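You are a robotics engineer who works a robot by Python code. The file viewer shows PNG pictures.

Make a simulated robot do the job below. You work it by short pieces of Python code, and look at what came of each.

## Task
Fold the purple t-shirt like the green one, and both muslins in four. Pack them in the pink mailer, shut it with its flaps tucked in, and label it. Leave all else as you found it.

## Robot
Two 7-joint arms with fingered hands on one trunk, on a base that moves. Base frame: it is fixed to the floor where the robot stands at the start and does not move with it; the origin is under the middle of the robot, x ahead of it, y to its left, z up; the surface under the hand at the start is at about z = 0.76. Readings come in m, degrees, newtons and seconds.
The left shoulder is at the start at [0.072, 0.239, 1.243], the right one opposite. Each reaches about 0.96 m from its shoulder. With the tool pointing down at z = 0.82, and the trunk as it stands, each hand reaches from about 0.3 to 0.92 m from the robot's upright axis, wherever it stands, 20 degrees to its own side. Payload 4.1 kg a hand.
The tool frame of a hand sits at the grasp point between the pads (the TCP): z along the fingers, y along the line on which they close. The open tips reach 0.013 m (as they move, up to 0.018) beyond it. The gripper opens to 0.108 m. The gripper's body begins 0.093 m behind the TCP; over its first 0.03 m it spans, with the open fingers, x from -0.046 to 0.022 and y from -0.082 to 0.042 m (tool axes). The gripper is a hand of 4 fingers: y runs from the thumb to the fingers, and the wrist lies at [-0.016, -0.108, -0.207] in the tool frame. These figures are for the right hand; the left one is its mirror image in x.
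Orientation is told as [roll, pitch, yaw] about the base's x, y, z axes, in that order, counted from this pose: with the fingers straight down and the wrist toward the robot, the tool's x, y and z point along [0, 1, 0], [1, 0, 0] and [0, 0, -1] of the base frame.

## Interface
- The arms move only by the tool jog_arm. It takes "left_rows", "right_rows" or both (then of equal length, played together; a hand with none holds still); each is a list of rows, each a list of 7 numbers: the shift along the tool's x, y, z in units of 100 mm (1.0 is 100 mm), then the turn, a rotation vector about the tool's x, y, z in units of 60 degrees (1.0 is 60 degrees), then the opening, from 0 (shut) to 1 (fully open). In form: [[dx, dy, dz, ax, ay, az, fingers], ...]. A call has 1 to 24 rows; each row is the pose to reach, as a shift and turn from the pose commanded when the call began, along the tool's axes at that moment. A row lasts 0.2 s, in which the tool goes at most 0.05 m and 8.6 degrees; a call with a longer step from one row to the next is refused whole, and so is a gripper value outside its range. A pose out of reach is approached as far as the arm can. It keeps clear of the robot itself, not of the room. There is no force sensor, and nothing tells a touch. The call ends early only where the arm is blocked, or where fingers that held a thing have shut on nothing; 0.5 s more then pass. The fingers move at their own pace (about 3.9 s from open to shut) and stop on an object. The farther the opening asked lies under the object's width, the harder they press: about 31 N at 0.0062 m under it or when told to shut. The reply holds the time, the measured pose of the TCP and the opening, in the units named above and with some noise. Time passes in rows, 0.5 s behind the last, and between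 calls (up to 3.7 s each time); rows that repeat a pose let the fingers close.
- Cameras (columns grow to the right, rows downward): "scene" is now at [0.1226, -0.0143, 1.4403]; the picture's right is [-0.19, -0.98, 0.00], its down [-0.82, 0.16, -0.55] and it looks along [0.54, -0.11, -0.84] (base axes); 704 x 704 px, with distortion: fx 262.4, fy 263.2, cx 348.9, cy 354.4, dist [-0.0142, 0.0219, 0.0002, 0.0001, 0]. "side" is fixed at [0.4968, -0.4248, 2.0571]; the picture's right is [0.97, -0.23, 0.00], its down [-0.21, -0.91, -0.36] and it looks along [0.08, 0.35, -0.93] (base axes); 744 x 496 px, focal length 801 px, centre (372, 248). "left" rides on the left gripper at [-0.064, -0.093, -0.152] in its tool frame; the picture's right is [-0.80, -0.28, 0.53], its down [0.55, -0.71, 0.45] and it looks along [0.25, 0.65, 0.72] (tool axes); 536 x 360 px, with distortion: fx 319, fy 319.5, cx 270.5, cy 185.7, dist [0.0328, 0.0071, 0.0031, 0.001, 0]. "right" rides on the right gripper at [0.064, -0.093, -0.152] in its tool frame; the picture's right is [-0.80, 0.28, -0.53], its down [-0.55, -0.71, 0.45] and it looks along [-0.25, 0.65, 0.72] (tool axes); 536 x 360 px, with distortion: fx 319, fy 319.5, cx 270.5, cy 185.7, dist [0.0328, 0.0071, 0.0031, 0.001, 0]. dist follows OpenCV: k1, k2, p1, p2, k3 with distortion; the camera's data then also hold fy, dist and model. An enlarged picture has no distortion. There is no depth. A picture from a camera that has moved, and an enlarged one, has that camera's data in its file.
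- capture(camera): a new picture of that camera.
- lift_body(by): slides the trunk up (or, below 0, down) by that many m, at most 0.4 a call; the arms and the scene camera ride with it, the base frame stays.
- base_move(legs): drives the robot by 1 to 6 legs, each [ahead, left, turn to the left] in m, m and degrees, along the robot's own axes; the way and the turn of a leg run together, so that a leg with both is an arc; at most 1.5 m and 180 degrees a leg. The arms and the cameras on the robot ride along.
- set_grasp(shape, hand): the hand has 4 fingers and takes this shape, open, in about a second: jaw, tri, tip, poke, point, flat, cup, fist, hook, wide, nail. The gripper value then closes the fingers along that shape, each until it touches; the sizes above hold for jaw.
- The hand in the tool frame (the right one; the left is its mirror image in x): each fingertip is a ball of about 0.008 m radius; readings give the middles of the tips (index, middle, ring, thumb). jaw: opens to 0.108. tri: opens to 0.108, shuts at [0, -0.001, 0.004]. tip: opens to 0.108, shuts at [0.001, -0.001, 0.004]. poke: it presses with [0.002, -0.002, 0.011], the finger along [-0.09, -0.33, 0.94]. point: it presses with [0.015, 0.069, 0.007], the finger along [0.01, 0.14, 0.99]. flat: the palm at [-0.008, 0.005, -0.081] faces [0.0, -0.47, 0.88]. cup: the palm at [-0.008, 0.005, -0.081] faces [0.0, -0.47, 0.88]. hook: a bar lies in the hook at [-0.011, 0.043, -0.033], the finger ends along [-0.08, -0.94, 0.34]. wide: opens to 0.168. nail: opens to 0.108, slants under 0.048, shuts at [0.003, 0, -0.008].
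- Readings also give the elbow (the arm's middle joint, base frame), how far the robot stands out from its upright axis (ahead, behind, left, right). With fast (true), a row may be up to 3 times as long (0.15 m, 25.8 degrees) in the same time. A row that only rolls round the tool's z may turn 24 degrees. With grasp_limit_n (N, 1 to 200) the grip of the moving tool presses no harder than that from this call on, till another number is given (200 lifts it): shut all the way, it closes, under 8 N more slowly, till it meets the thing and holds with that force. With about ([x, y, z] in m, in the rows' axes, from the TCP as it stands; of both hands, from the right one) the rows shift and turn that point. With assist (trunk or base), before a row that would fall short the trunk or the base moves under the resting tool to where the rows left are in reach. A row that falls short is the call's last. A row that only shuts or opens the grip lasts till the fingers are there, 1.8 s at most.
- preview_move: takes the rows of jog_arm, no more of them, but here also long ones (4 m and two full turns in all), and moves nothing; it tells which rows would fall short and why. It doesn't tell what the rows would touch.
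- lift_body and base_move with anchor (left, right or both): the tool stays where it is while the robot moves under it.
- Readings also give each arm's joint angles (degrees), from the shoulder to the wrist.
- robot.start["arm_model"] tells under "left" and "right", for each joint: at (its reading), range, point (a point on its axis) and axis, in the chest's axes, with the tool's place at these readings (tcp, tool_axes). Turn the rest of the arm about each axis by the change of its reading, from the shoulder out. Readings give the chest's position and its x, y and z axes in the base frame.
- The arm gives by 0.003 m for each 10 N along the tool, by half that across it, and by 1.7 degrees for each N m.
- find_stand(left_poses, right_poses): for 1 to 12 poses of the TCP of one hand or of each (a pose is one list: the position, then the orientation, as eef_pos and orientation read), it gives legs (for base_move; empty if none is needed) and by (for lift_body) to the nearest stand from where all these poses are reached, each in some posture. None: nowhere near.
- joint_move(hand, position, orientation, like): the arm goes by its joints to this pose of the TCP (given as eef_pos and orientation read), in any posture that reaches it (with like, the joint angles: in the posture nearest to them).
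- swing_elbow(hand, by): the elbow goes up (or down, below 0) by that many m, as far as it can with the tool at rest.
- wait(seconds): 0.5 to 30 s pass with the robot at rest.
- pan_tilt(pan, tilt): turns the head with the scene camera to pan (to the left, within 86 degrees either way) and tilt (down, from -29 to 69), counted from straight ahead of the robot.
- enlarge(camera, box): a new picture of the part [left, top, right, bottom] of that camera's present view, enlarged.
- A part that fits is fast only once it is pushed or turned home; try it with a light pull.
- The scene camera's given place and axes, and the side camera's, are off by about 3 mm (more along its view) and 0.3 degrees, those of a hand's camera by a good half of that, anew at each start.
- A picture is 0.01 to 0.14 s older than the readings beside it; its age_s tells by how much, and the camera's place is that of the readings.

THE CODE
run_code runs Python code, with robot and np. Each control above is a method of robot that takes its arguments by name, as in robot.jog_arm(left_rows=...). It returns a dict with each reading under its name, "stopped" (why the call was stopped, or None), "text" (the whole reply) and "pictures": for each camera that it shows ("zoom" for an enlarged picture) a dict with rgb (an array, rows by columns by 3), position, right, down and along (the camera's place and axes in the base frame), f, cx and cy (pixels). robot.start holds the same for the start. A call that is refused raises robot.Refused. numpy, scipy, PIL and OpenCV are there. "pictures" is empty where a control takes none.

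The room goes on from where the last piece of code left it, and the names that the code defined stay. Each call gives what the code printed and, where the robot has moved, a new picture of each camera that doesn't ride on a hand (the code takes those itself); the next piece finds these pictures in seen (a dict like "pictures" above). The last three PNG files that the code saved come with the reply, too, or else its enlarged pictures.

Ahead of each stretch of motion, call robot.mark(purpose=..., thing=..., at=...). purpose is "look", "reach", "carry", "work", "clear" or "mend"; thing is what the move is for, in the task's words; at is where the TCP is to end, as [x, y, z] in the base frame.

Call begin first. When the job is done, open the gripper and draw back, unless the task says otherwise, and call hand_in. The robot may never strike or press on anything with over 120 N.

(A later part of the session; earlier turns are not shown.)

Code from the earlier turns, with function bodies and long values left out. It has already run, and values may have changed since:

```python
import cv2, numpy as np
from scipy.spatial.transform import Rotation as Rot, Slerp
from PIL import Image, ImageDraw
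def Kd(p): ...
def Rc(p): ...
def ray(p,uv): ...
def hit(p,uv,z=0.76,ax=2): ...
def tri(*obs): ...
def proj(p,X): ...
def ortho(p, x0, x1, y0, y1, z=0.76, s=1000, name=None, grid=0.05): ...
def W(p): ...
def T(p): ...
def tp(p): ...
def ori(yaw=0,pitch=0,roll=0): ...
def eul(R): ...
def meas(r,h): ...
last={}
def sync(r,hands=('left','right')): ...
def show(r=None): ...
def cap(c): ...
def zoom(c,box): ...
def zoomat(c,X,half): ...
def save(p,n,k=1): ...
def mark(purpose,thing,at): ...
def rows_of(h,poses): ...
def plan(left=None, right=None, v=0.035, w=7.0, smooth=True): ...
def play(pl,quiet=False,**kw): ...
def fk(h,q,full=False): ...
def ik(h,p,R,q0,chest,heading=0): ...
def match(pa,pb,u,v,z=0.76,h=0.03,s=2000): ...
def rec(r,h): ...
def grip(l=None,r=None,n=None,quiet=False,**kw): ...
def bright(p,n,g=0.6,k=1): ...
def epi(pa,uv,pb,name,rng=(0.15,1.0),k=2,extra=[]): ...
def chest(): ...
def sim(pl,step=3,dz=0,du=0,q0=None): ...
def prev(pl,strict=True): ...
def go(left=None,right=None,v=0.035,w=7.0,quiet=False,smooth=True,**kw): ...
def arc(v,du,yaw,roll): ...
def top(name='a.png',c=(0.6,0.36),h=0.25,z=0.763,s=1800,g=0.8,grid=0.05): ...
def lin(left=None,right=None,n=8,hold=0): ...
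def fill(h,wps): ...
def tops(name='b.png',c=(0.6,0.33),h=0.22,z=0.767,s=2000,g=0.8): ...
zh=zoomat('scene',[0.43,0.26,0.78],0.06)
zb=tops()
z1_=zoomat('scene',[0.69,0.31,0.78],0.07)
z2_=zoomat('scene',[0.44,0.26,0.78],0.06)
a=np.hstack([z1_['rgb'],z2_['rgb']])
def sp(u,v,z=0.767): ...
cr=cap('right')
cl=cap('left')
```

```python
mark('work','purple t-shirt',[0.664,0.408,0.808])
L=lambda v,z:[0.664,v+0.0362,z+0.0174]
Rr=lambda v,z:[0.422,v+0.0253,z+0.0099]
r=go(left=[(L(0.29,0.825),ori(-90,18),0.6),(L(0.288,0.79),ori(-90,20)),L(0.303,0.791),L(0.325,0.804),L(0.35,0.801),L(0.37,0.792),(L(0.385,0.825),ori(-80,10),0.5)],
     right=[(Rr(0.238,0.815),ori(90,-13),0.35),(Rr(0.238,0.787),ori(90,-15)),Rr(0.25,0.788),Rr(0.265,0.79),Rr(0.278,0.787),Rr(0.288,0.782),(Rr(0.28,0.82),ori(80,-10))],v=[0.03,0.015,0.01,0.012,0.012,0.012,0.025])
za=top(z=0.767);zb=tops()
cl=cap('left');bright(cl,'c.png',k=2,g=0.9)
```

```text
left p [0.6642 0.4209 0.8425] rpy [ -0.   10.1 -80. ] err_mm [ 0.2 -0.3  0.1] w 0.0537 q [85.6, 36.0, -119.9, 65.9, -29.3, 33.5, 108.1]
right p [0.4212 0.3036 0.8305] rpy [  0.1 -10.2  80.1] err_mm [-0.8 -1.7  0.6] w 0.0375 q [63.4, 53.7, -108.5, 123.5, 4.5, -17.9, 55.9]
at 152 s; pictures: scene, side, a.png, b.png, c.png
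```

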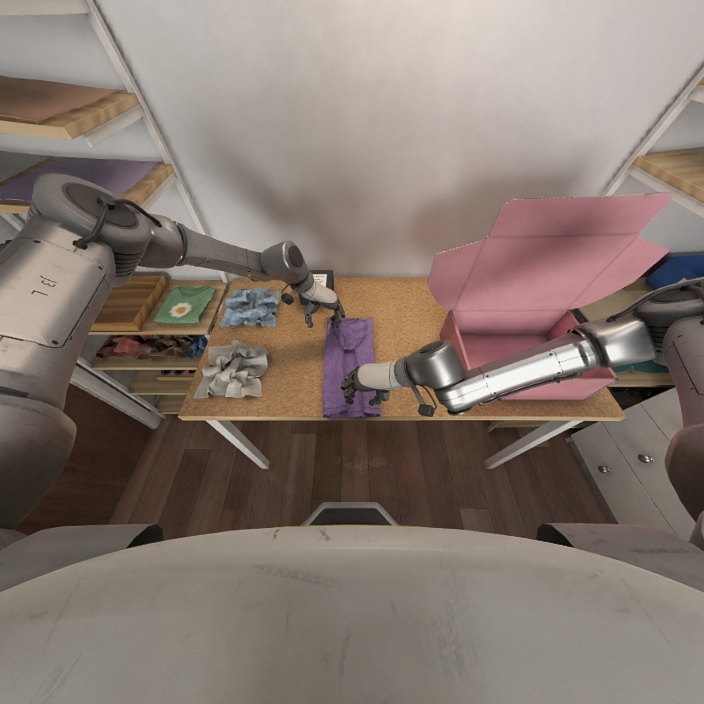

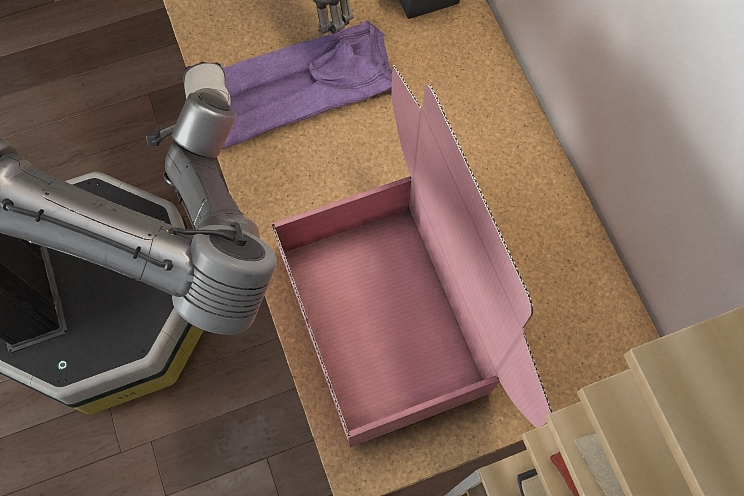

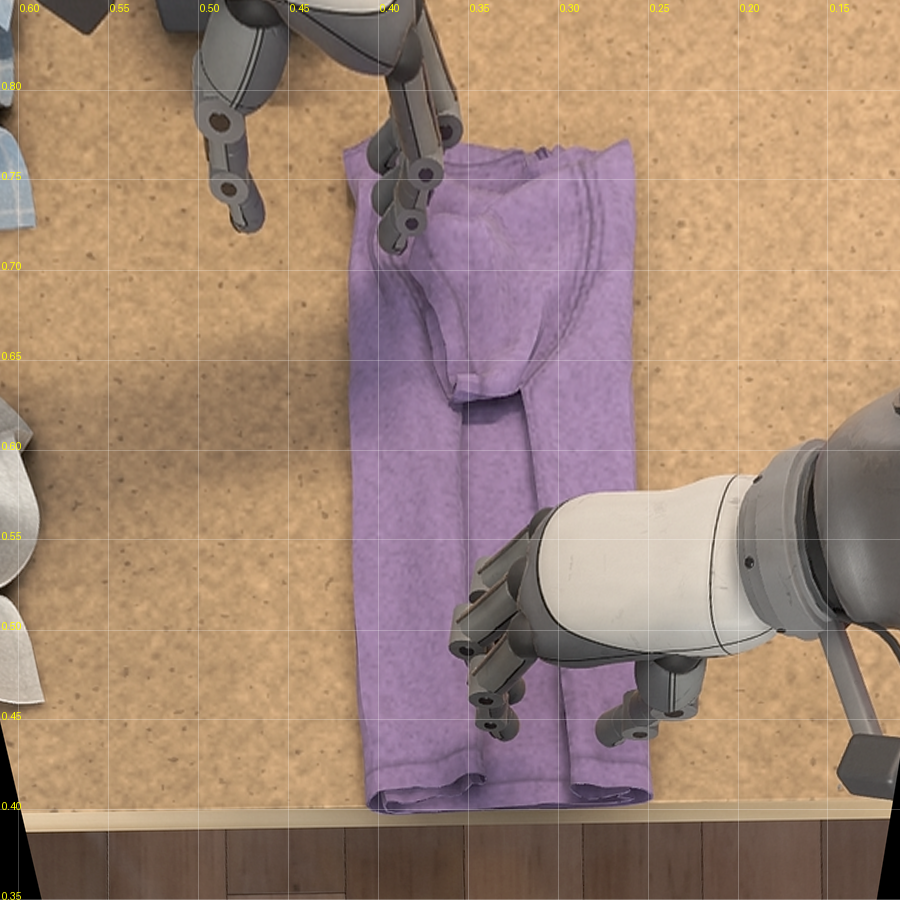

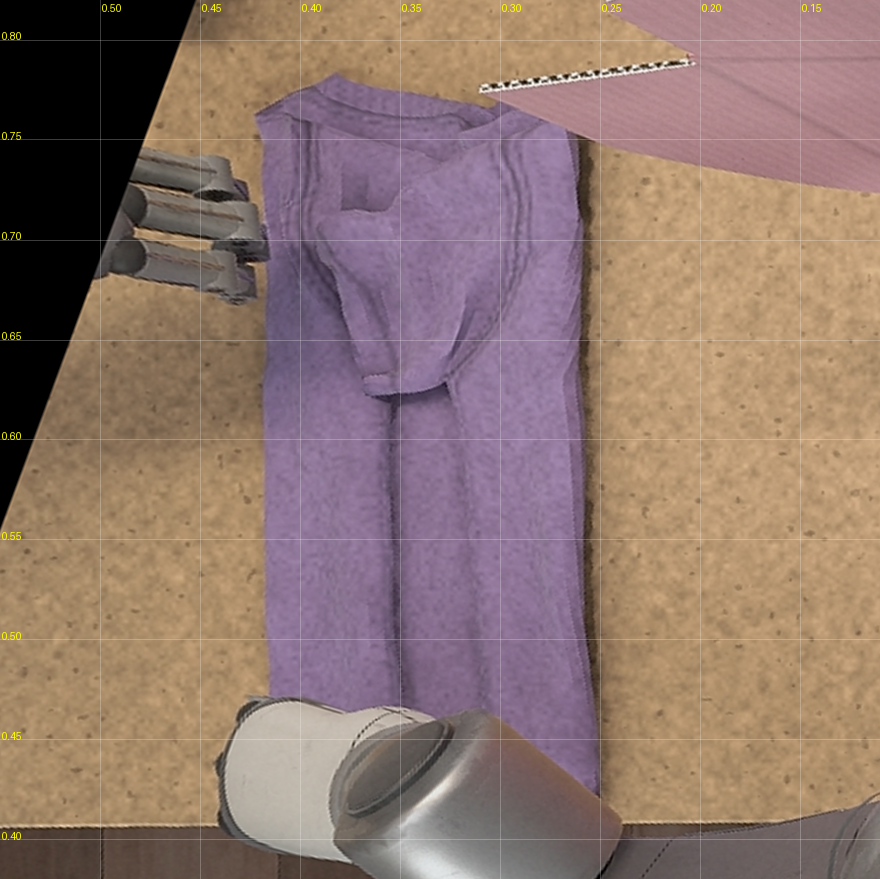

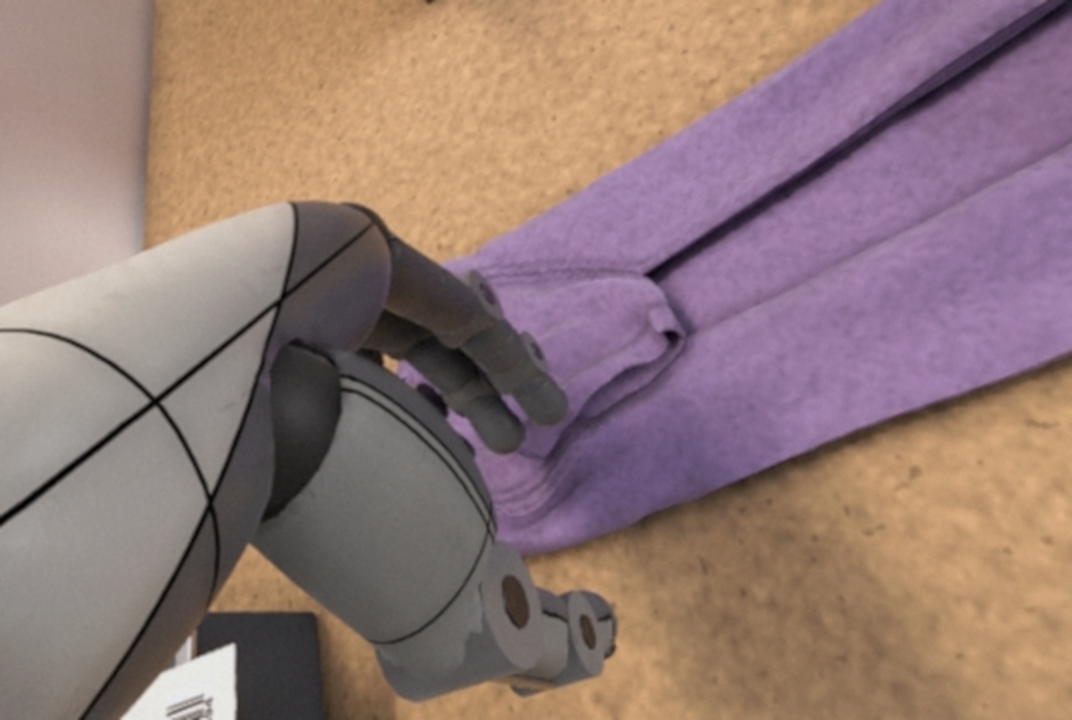

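```python
mark('work','purple t-shirt',[0.433,0.327,0.773])
r=go(right=[([0.465,0.318,0.81],ori(88,-2),0.1),([0.465,0.319,0.79],ori(90,-1.5),0.04),([0.465,0.319,0.7725]),([0.462,0.32,0.7725]),([0.433,0.327,0.7725]),([0.433,0.327,0.776]),([0.45,0.31,0.83],ori(75,0),0.2)],
     left=[([0.68,0.45,0.86],ori(-55,0),0.4),None,None,None,([0.69,0.45,0.86],ori(-25,0),0.3)],v=[0.025,0.015,0.01,0.005,0.008,0.005,0.025])
za=top(z=0.767,c=(0.58,0.34),h=0.24);zb=tops(c=(0.58,0.33))
```

```text
left p [0.6899 0.4496 0.8595] rpy [  0.2   0.  -25.3] err_mm [-0.1 -0.4 -0.5] w 0.0333 q [98.8, 36.9, -142.6, 89.3, -4.8, -13.4, 141.7]
right p [0.4498 0.309  0.8305] rpy [ 0.   0.1 74.9] err_mm [-0.2 -1.   0.5] w 0.021 q [75.9, 47.6, -115.9, 122.5, 15.5, -25.7, 61.3]
at 156 s; pictures: scene, side, a.png, b.png
```

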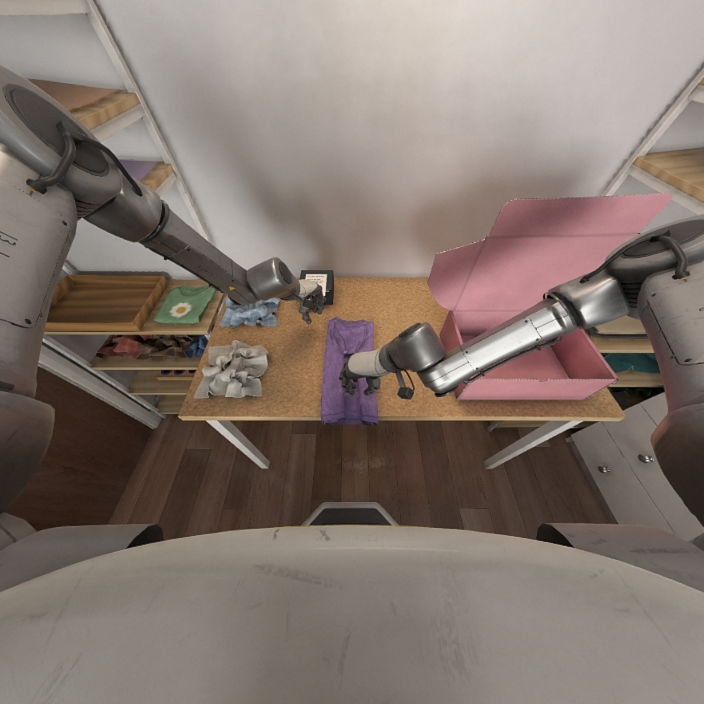

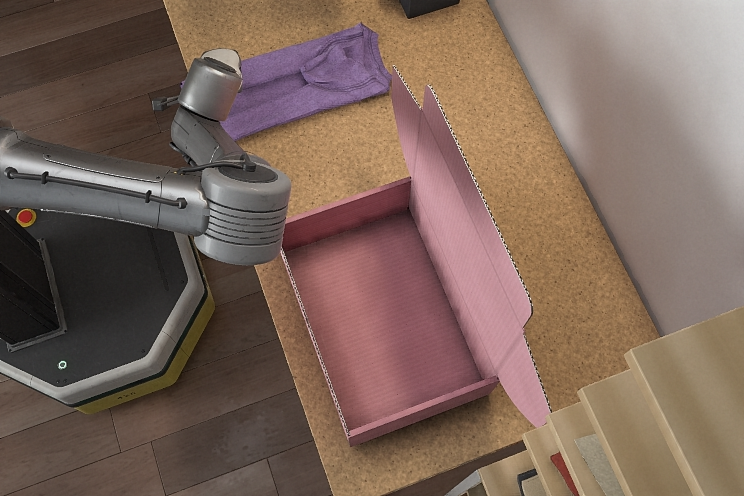

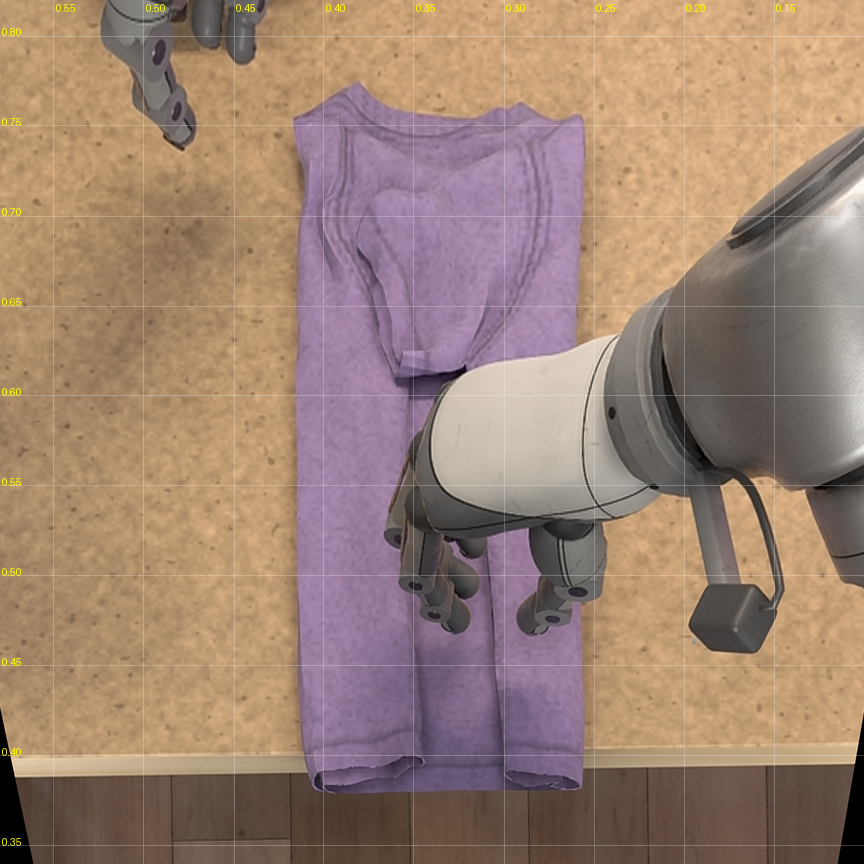

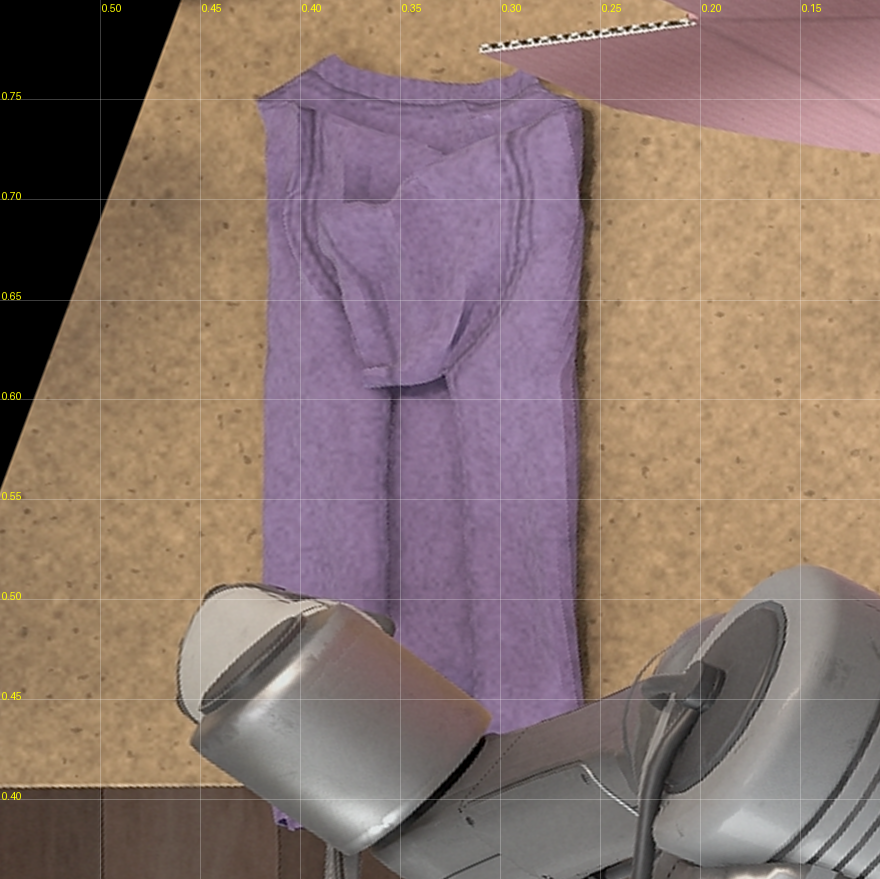

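```python
def Ry(a): return Rot.from_euler('y',a,degrees=True).as_matrix()
def Rx(a): return Rot.from_euler('x',a,degrees=True).as_matrix()
def Rz(a): return Rot.from_euler('z',a,degrees=True).as_matrix()
OL=ori(-22,-1.5);OR=ori(22,-1.5)
def half(v,O,du=0):
    return [([0.68+du,v,0.83],Ry(-5)@O),([0.60,v,0.885],Ry(-15)@O),([0.53,v,0.885],Ry(-25)@O),([0.46,v,0.84],Ry(-35)@O),([0.412,v,0.797],Ry(-42)@O)]
wl=[([0.725,0.395,0.83],OL,0.3),([0.731,0.391,0.80]),([0.731,0.391,0.775])]
wr=[([0.70,0.275,0.83],ori(30,-1),0.3),([0.724,0.28,0.80],OR),([0.724,0.28,0.775])]
pl=plan(left=wl+half(0.391,OL),right=wr+half(0.28,OR))
print(prev(pl,False));sim(pl,step=5)
print('natural');sim(pl,step=5,q0=[20,20,-20,90,10,-70,40])
```

```text
True
l 0 [0.692 0.447 0.859] [  98.   36. -142.   88.   -4.  -13.  142.] 
l 5 [0.714 0.413 0.84 ] [  96.   30. -143.   82.    0.  -13.  143.] 
l 10 [0.716 0.391 0.793] [  91.   25. -141.   76.    0.  -17.  144.] 
l 15 [0.585 0.391 0.883] [ 100.   32. -144.  117.   -6.  -61.  145.] 
l 20 [0.439 0.391 0.821] [  73.   21. -146.  121.  -24. -112.  134.] 
l 22 [0.412 0.391 0.797] [  61.   22. -141.  115.  -34. -114.  124.] 
r 0 [0.462 0.308 0.83 ] [  75.   47. -115.  121.   16.  -25.   62.] 
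r 5 [0.619 0.286 0.83 ] [  74.   45. -108.  103.   26.  -29.   73.] 
r 10 [0.711 0.28  0.793] [  69.   36. -102.   85.   26.  -37.   85.] 
r 15 [0.585 0.28  0.883] [ 63.  46. -99. 119.  -3. -68.  96.] 
r 20 [0.439 0.28  0.821] [  44.   37. -113.  118.  -46.  -93.  100.] 
r 22 [0.412 0.28  0.797] [  40.   34. -116.  113.  -53.  -97.  102.] 
natural
l 0 [0.692 0.447 0.859] [ 35.  19. -31.  94.  26. -75.  17.] 
l 5 [0.714 0.413 0.84 ] [ 37.  15. -33.  86.  22. -71.  20.] 
l 10 [0.716 0.391 0.793] [ 35.  11. -35.  79.  16. -63.  21.] 
l 15 [0.585 0.391 0.883] [ 17.  14. -39. 117.  -6. -72.  26.] 
l 20 [0.439 0.391 0.821] [-15.  17. -48. 116. -57. -36.  47.] 
l 22 [0.412 0.391 0.797] [-18.  20. -48. 110. -78. -31.  69.] 
r 0 [0.462 0.308 0.83 ] [ 23.  29. -47. 124.  43. -75.  -4.] 
r 5 [0.619 0.286 0.83 ] [ 30.  22. -39. 103.  32. -72.  10.] 
r 10 [0.711 0.28  0.793] [ 34.  13. -37.  82.  15. -63.  25.] 
r 15 [0.585 0.28  0.883] [ 17.  16. -41. 117.  -7. -73.  29.] 
r 20 [0.439 0.28  0.821] [ -8.  24. -56. 116. -60. -46.  59.] 
r 22 [0.412 0.28  0.797] [-10.  26. -58. 110. -76. -44.  74.]
at 156 s; pictures: scene, side
```

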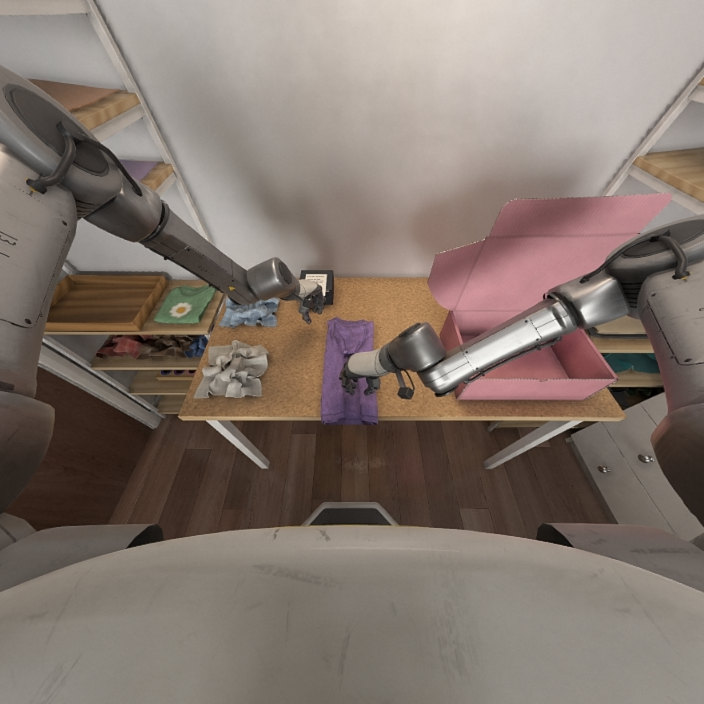

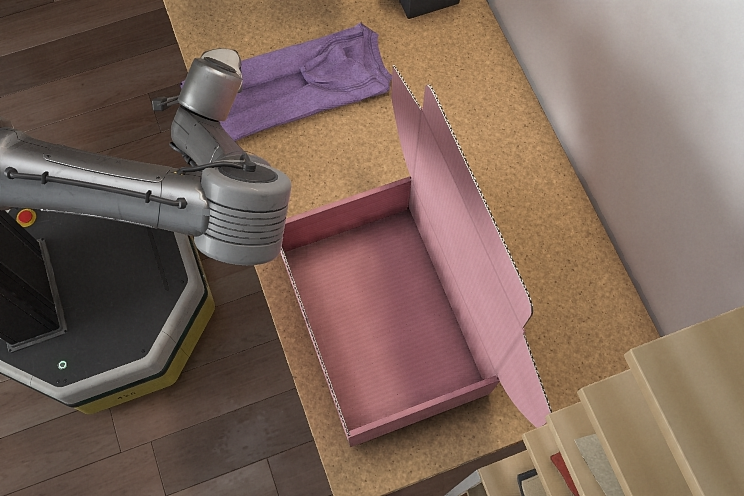

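```python
mark('reach','purple t-shirt',[0.731,0.391,0.775])
print(last['left_elbow'],last['right_elbow'])
r=robot.swing_elbow(hand='left',by=-0.25);last.update({k:v for k,v in r.items() if k!='pictures'});show(r);print(last['left_elbow'],last['right_elbow'])
r=go(left=wl,right=wr,v=[0.035,0.025,0.012]);rec(r,'left');rec(r,'right')
cr=cap('right');bright(cr,'c.png',k=1.5,g=0.9);cl=cap('left');bright(cl,'b.png',k=1.5,g=0.9)
```

```text
[0.358, 0.715, 1.33] [0.43, -0.036, 1.216]
left p [0.6894 0.4505 0.8599] rpy [  0.1   0.  -24.9] err_mm [-0.6  0.5 -0.1] w 0.0333 q [50.9, 41.4, -64.2, 98.2, 37.7, -57.2, 45.6]
right p [0.4496 0.3091 0.8303] rpy [-0.   0.1 75. ] err_mm [-0.4 -0.9  0.3] w 0.0213 q [76.1, 47.5, -116.0, 122.4, 15.4, -25.5, 61.4]
[0.263, 0.8, 1.082] [0.43, -0.036, 1.217]
left p [0.7308 0.3905 0.7764] rpy [  0.1  -1.8 -22.2] err_mm [-0.2 -0.5  1.4] w 0.0336 q [49.9, 26.3, -66.6, 76.3, 29.3, -48.3, 47.0]
right p [0.7239 0.279  0.7772] rpy [-0.1 -1.3 22. ] err_mm [-0.1 -1.   2.2] w 0.0324 q [69.0, 33.5, -102.3, 79.9, 29.4, -34.7, 82.0]
0.0336 [[-0.0085, 0.0246, 0.005], [0.0105, 0.0233, 0.0036], [0.0267, 0.0254, 0.0014], [0.0025, -0.0235, 0.0022]]
0.0324 [[0.0084, 0.0239, 0.0036], [-0.0087, 0.0238, 0.0036], [-0.0285, 0.0245, 0.0003], [-0.0029, -0.0253, 0.003]]
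at 161 s; pictures: scene, side, c.png, b.png
```

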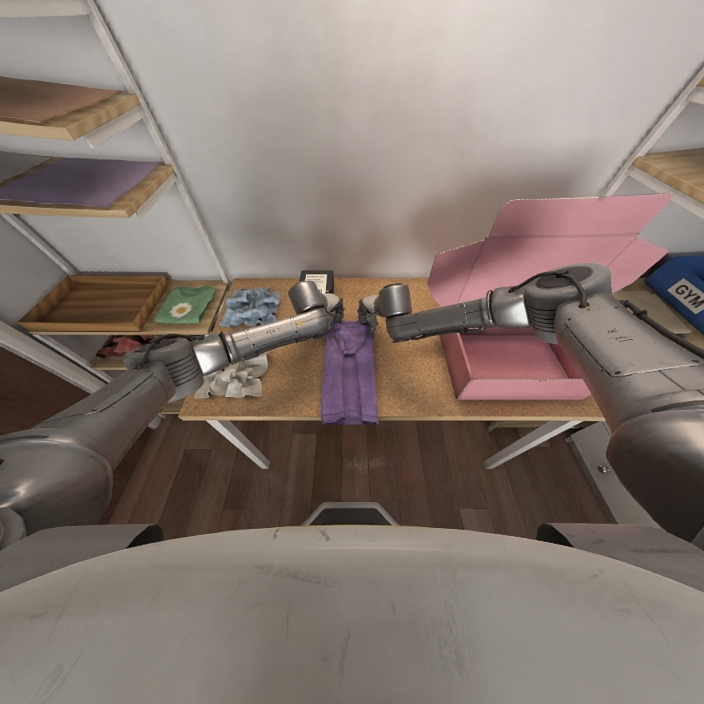

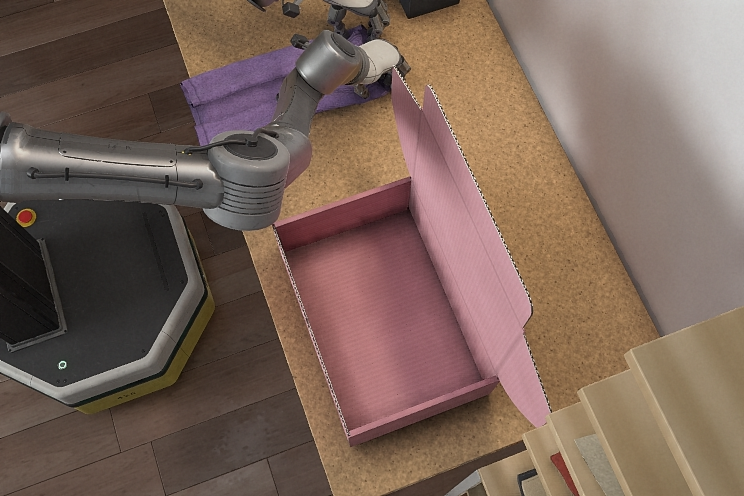

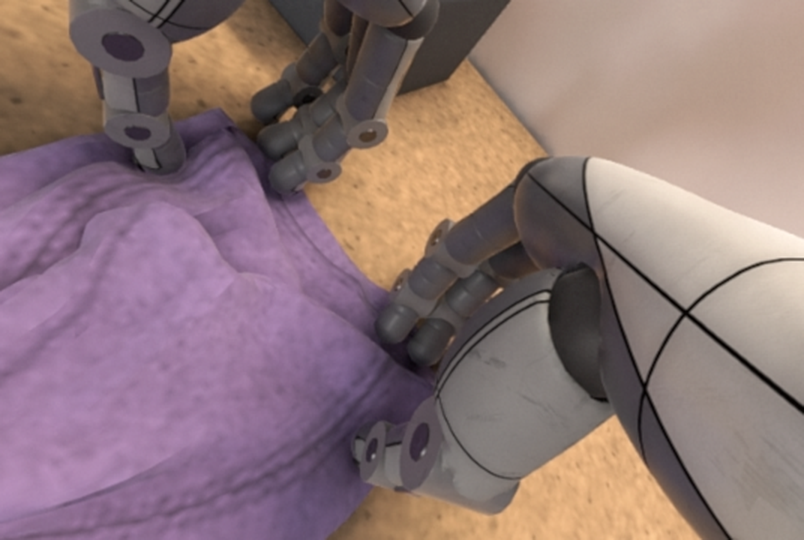

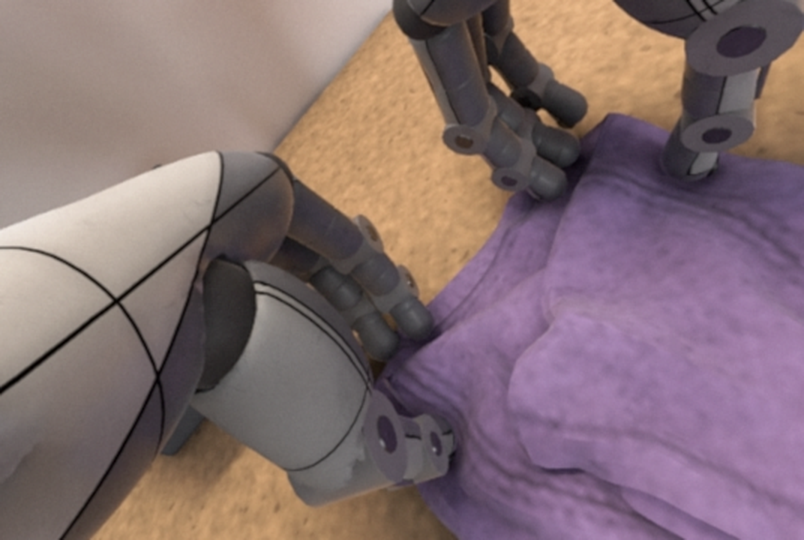

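```python
mark('work','purple t-shirt',[0.412,0.391,0.797])
OL=ori(-22,2);OR=ori(22,2)
a=lin(left=([0.731,0.391,0.774],OL,0.3),right=([0.724,0.28,0.774],OR,0.3),n=1)
play(a,quiet=True)
r=play(lin(left=([0.717,0.394,0.774],None,0),right=([0.710,0.277,0.774],None,0),n=8,hold=1));rec(r,'left');rec(r,'right')
r=go(left=[([0.695,0.394,0.815],Ry(-5)@OL)],right=[([0.688,0.277,0.815],Ry(-5)@OR)],v=0.015)
cr=cap('right');bright(cr,'c.png',k=1.5,g=0.9);cl=cap('left');bright(cl,'b.png',k=1.5,g=0.9)
za=zoomat('scene',[0.6,0.33,0.78],0.2);bright(za,'a.png',g=0.8)
```

```text
left p [0.7166 0.3937 0.7749] rpy [  0.2   1.6 -22.2] err_mm [-0.4 -0.3  0.9] w 0.0051 q [50.4, 27.1, -67.1, 78.6, 32.3, -52.1, 46.2]
right p [0.7093 0.2769 0.7756] rpy [ 0.3  1.9 22. ] err_mm [-0.7 -0.1  1.6] w 0.0069 q [71.3, 34.1, -105.0, 82.4, 34.2, -35.2, 81.6]
0.0051 [[-0.0164, 0.0096, 0.0042], [0.0117, 0.011, 0.0024], [0.0264, 0.0083, 0.0006], [-0.0041, 0.0042, -0.0023]]
0.0069 [[0.0051, 0.0122, 0.0041], [-0.0116, 0.0071, 0.0037], [-0.028, 0.0064, 0.0], [0.0028, -0.001, -0.0012]]
left p [0.6949 0.3933 0.8149] rpy [  2.   -2.6 -22.2] err_mm [-0.1 -0.7 -0.1] w 0.0018 q [48.5, 31.3, -66.2, 90.5, 24.9, -57.1, 52.0]
right p [0.6878 0.276  0.8152] rpy [-1.7 -2.7 21.8] err_mm [-0.2 -1.   0.2] w 0.0003 q [70.4, 39.2, -101.6, 93.6, 24.0, -43.5, 87.0]
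at 166 s; pictures: scene, side, c.png, b.png, a.png
```

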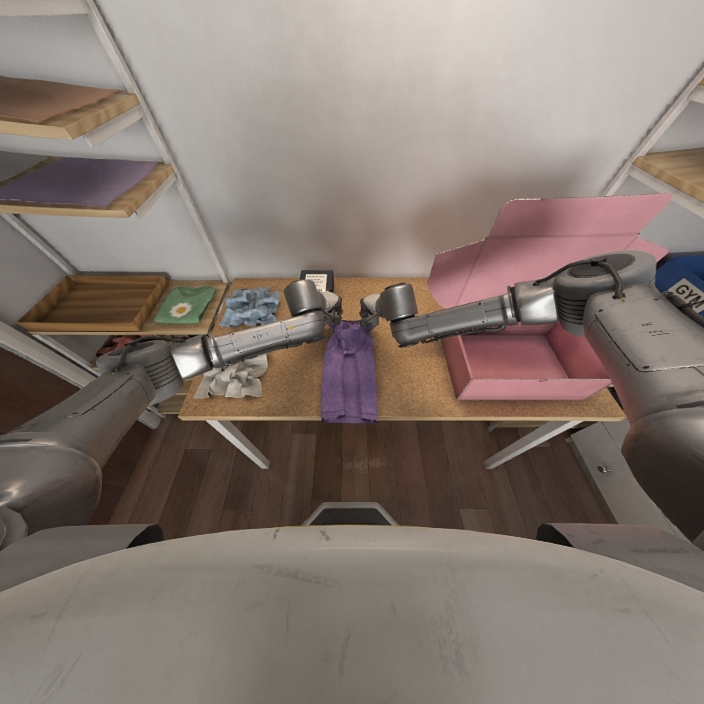

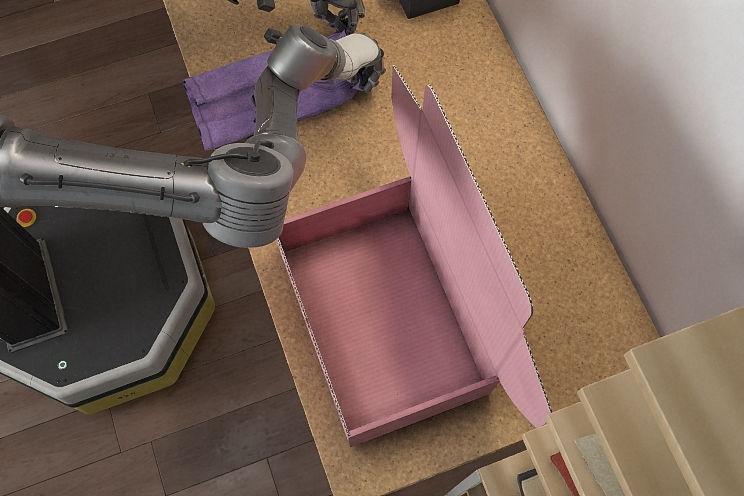

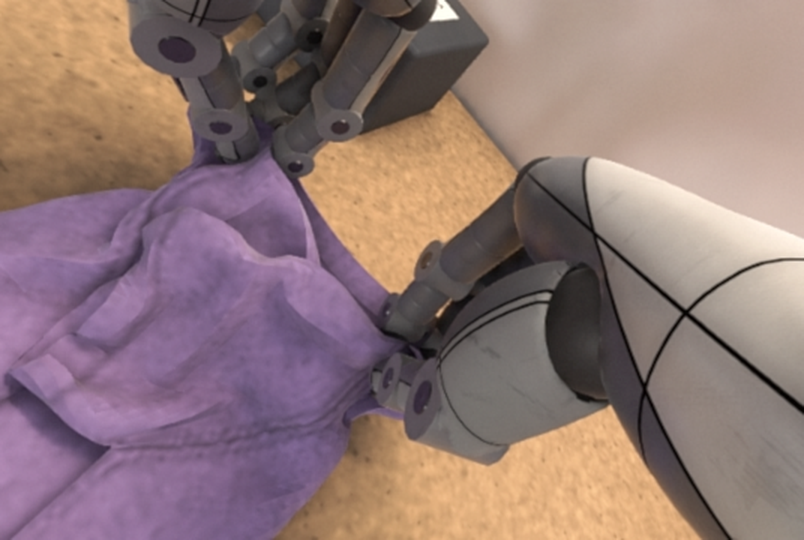

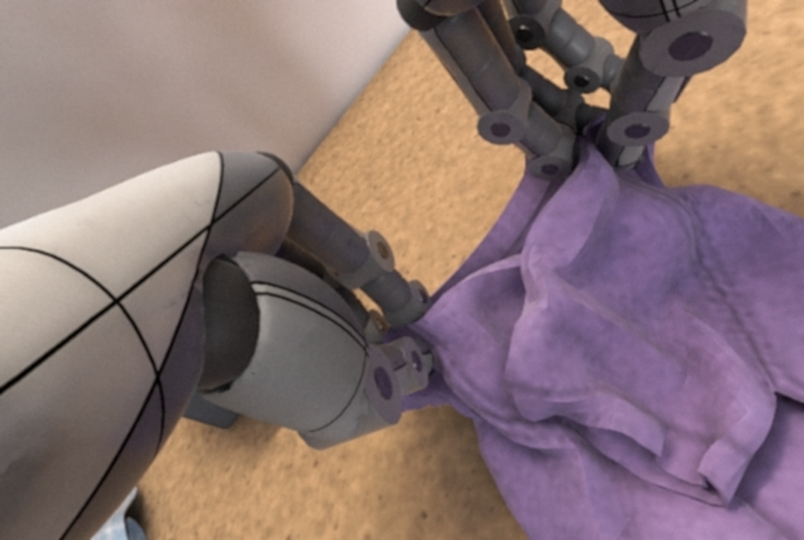

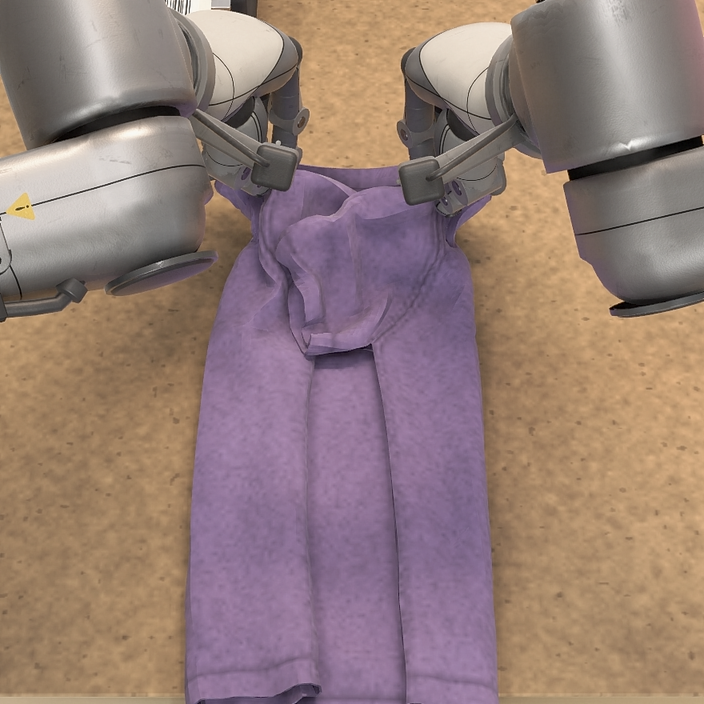

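```python
def half(v,O,du=0):
    return [([0.645+du,v,0.85],Ry(-10)@O),([0.585+du,v,0.875],Ry(-18)@O),([0.525+du,v,0.872],Ry(-26)@O),([0.465+du,v,0.84],Ry(-35)@O),([0.416+du,v,0.80],Ry(-42)@O)]
r=go(left=half(0.395,OL,0.003),right=half(0.276,OR,-0.002),v=0.02)
za=top(z=0.775,c=(0.5,0.34),h=0.16,s=2600);zb=tops(c=(0.5,0.33),h=0.16,s=2600,z=0.775)
cr=cap('right');bright(cr,'c.png',k=1.5,g=0.9)
```

```text
left p [0.4196 0.3954 0.7986] rpy [ 18.3 -36.3 -27.8] err_mm [ 0.6  0.4 -1.4] w 0.0018 q [12.2, 36.9, -81.1, 113.9, -61.4, -67.3, 80.8]
right p [0.4131 0.2753 0.8005] rpy [-17.9 -36.3  27.6] err_mm [-0.9 -0.7  0.5] w 0.0 q [41.4, 34.9, -115.8, 116.1, -48.3, -97.0, 101.1]
at 171 s; pictures: scene, side, a.png, b.png, c.png
```

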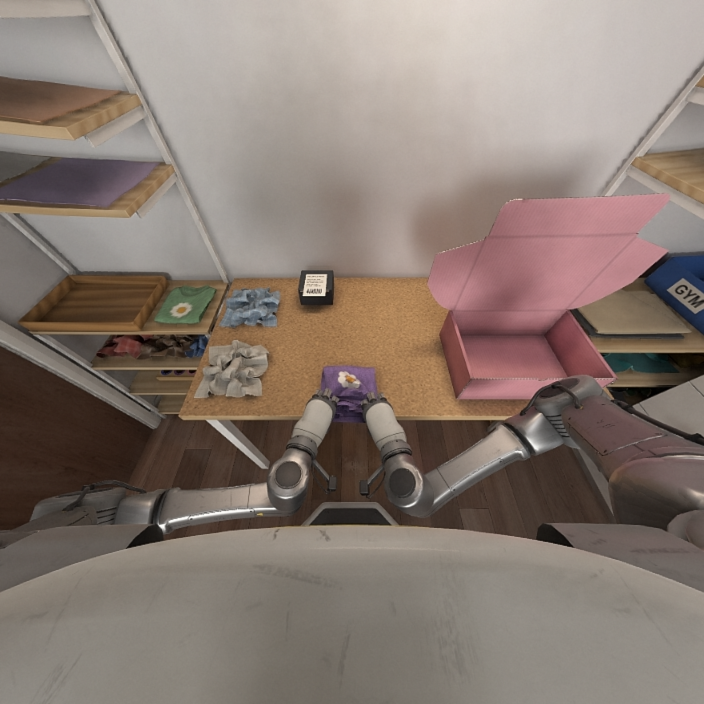

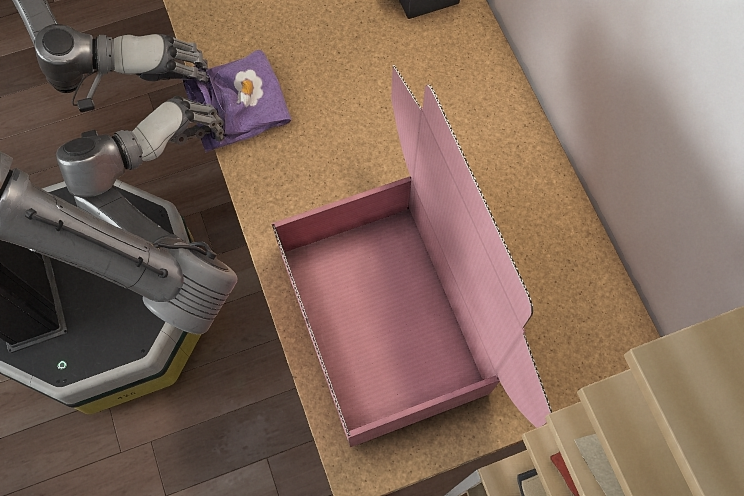

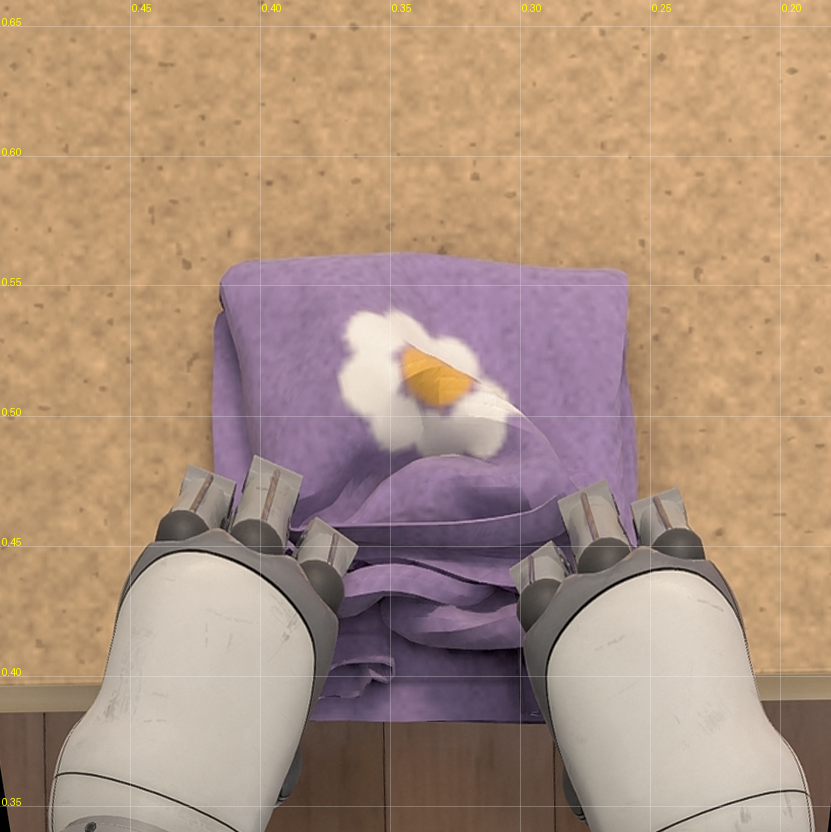

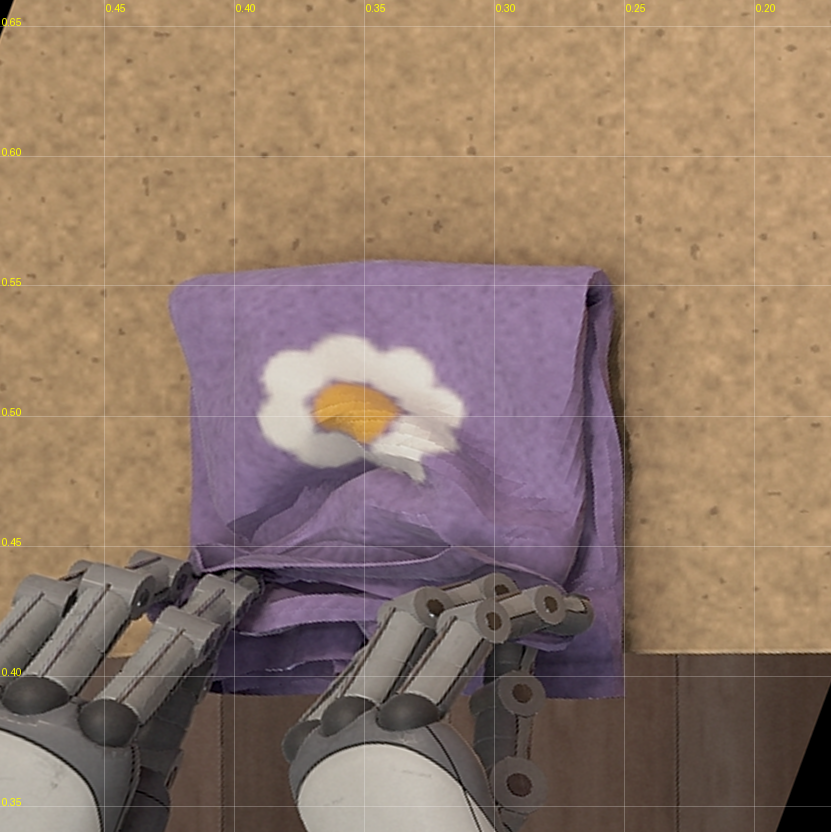

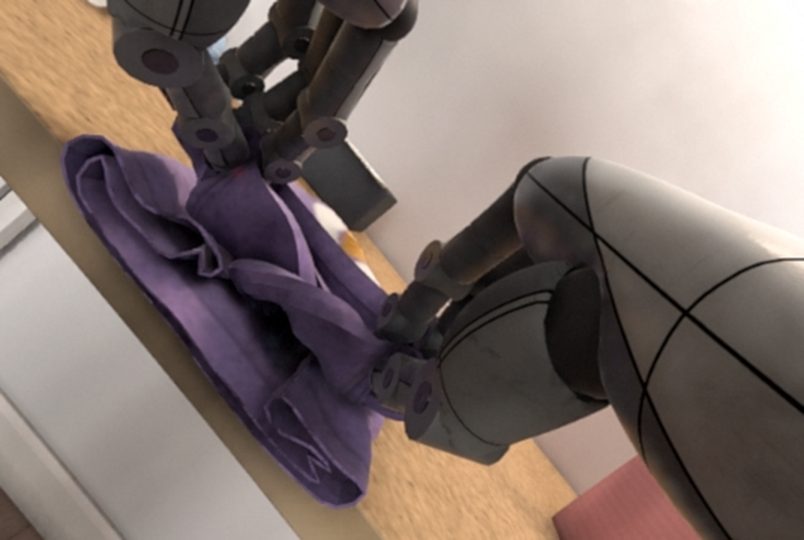

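```python
r=go(left=[([0.465,0.396,0.835],Ry(-35)@OL),([0.442,0.397,0.798],Ry(-42)@OL)],right=[([0.46,0.274,0.835],Ry(-35)@OR),([0.436,0.272,0.798],Ry(-42)@OR)],v=0.015,quiet=True)
mark('clear','purple t-shirt',[0.40,0.27,0.85])
r=play(lin(left=([0.442,0.397,0.80],None,0.14),right=([0.436,0.272,0.80],None,0.14),n=4),quiet=True)
r=go(left=[([0.41,0.402,0.81],None,0.18),([0.42,0.41,0.86],Ry(-20)@OL,0.35)],right=[([0.405,0.267,0.81],None,0.18),([0.415,0.26,0.86],Ry(-20)@OR,0.35)],v=[0.015,0.025])
za=top(z=0.775,c=(0.5,0.34),h=0.16,s=2600);zb=tops(c=(0.5,0.33),h=0.16,s=2600,z=0.775)
cr=cap('right');bright(cr,'c.png',k=1.5,g=0.9)
```

```text
left p [0.4204 0.4103 0.8584] rpy [  7.7 -16.6 -23. ] err_mm [ 0.4  0.3 -1.6] w 0.0345 q [19.0, 39.1, -74.8, 135.7, -23.3, -80.9, 61.9]
right p [0.4144 0.2588 0.8603] rpy [ -7.6 -16.6  23.1] err_mm [-0.6 -1.2  0.3] w 0.036 q [48.3, 44.6, -106.6, 137.7, -21.0, -91.3, 94.6]
at 177 s; pictures: scene, side, a.png, b.png, c.png
```

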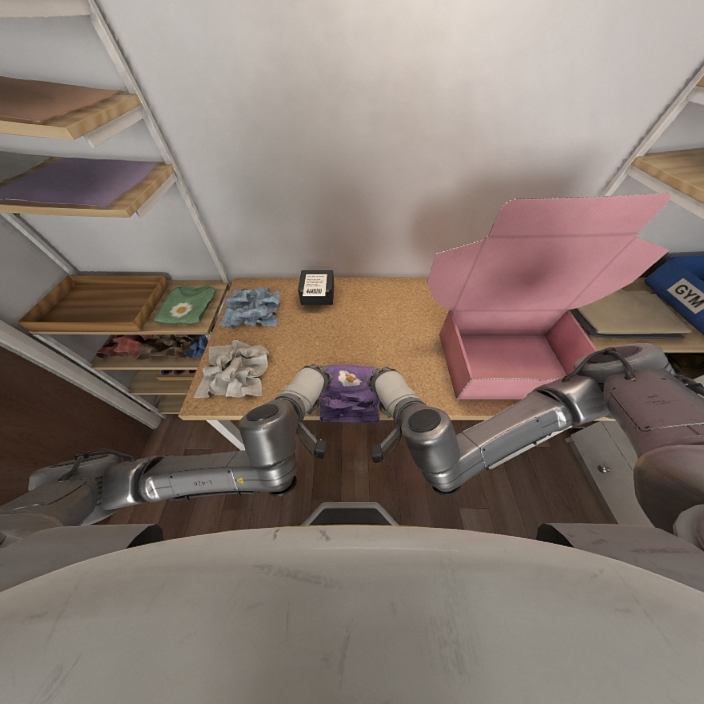

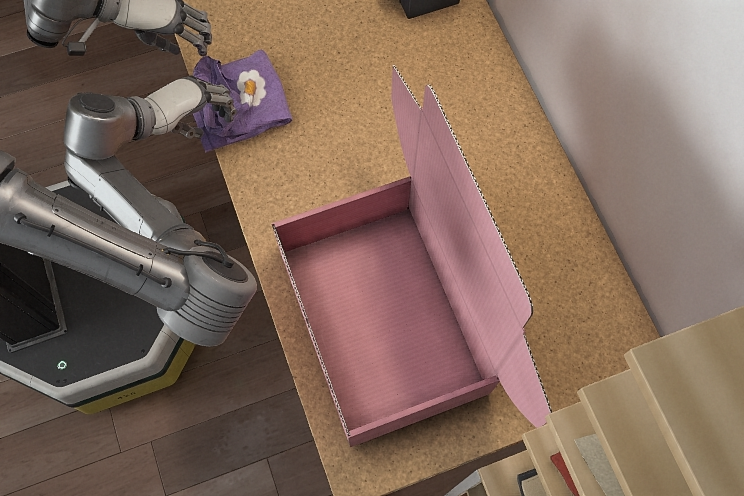

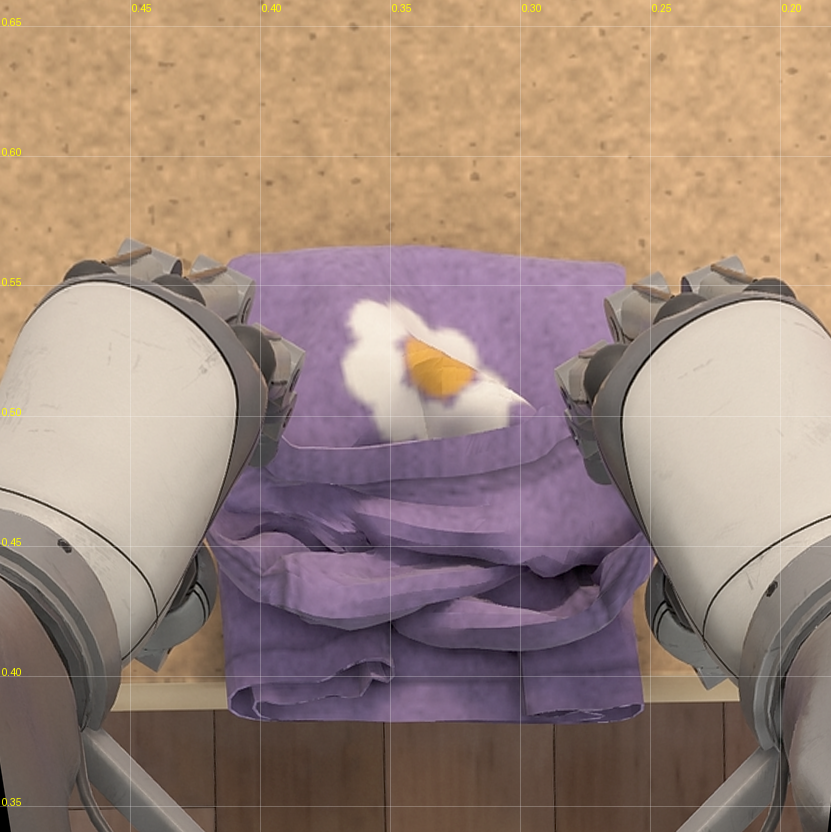

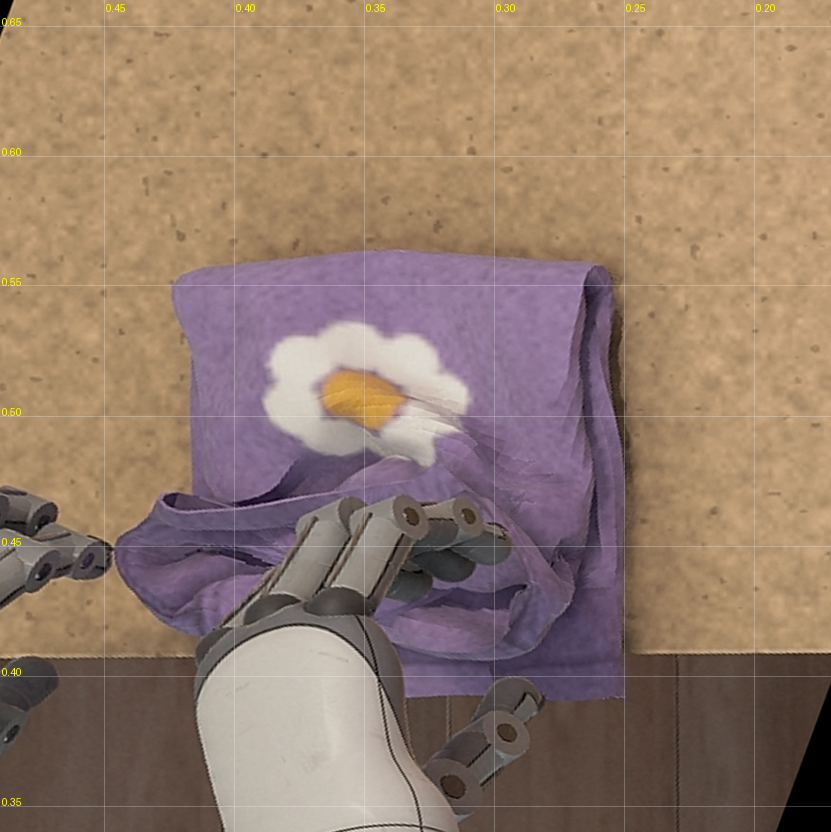

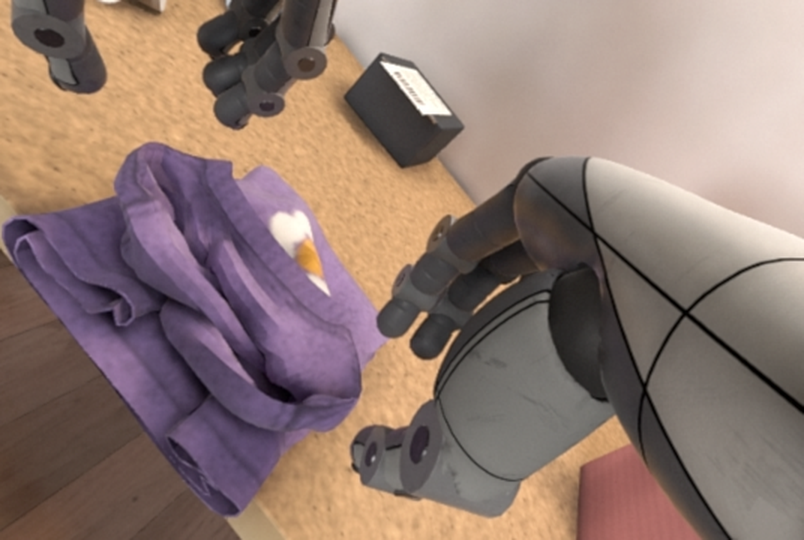

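```python
def P(p,u,v,z=0.775): return proj(p,[u,v,z])[0]
print('collar L',tri((za,P(za,0.491,0.391)),(zb,P(zb,0.47,0.427)),(cr,(232/1.5,162/1.5))))
cl=cap('left');bright(cl,'c.png',k=2,g=0.8);bright(cr,'b.png',k=2,g=0.8)
zs=zoomat('scene',[0.46,0.335,0.8],0.1);bright(zs,'a.png',g=0.7)
```

```text
collar L (array([0.4661, 0.3889, 0.8259]), np.float64(0.0038535116919872436))
at 177 s; pictures: c.png, b.png, a.png
```

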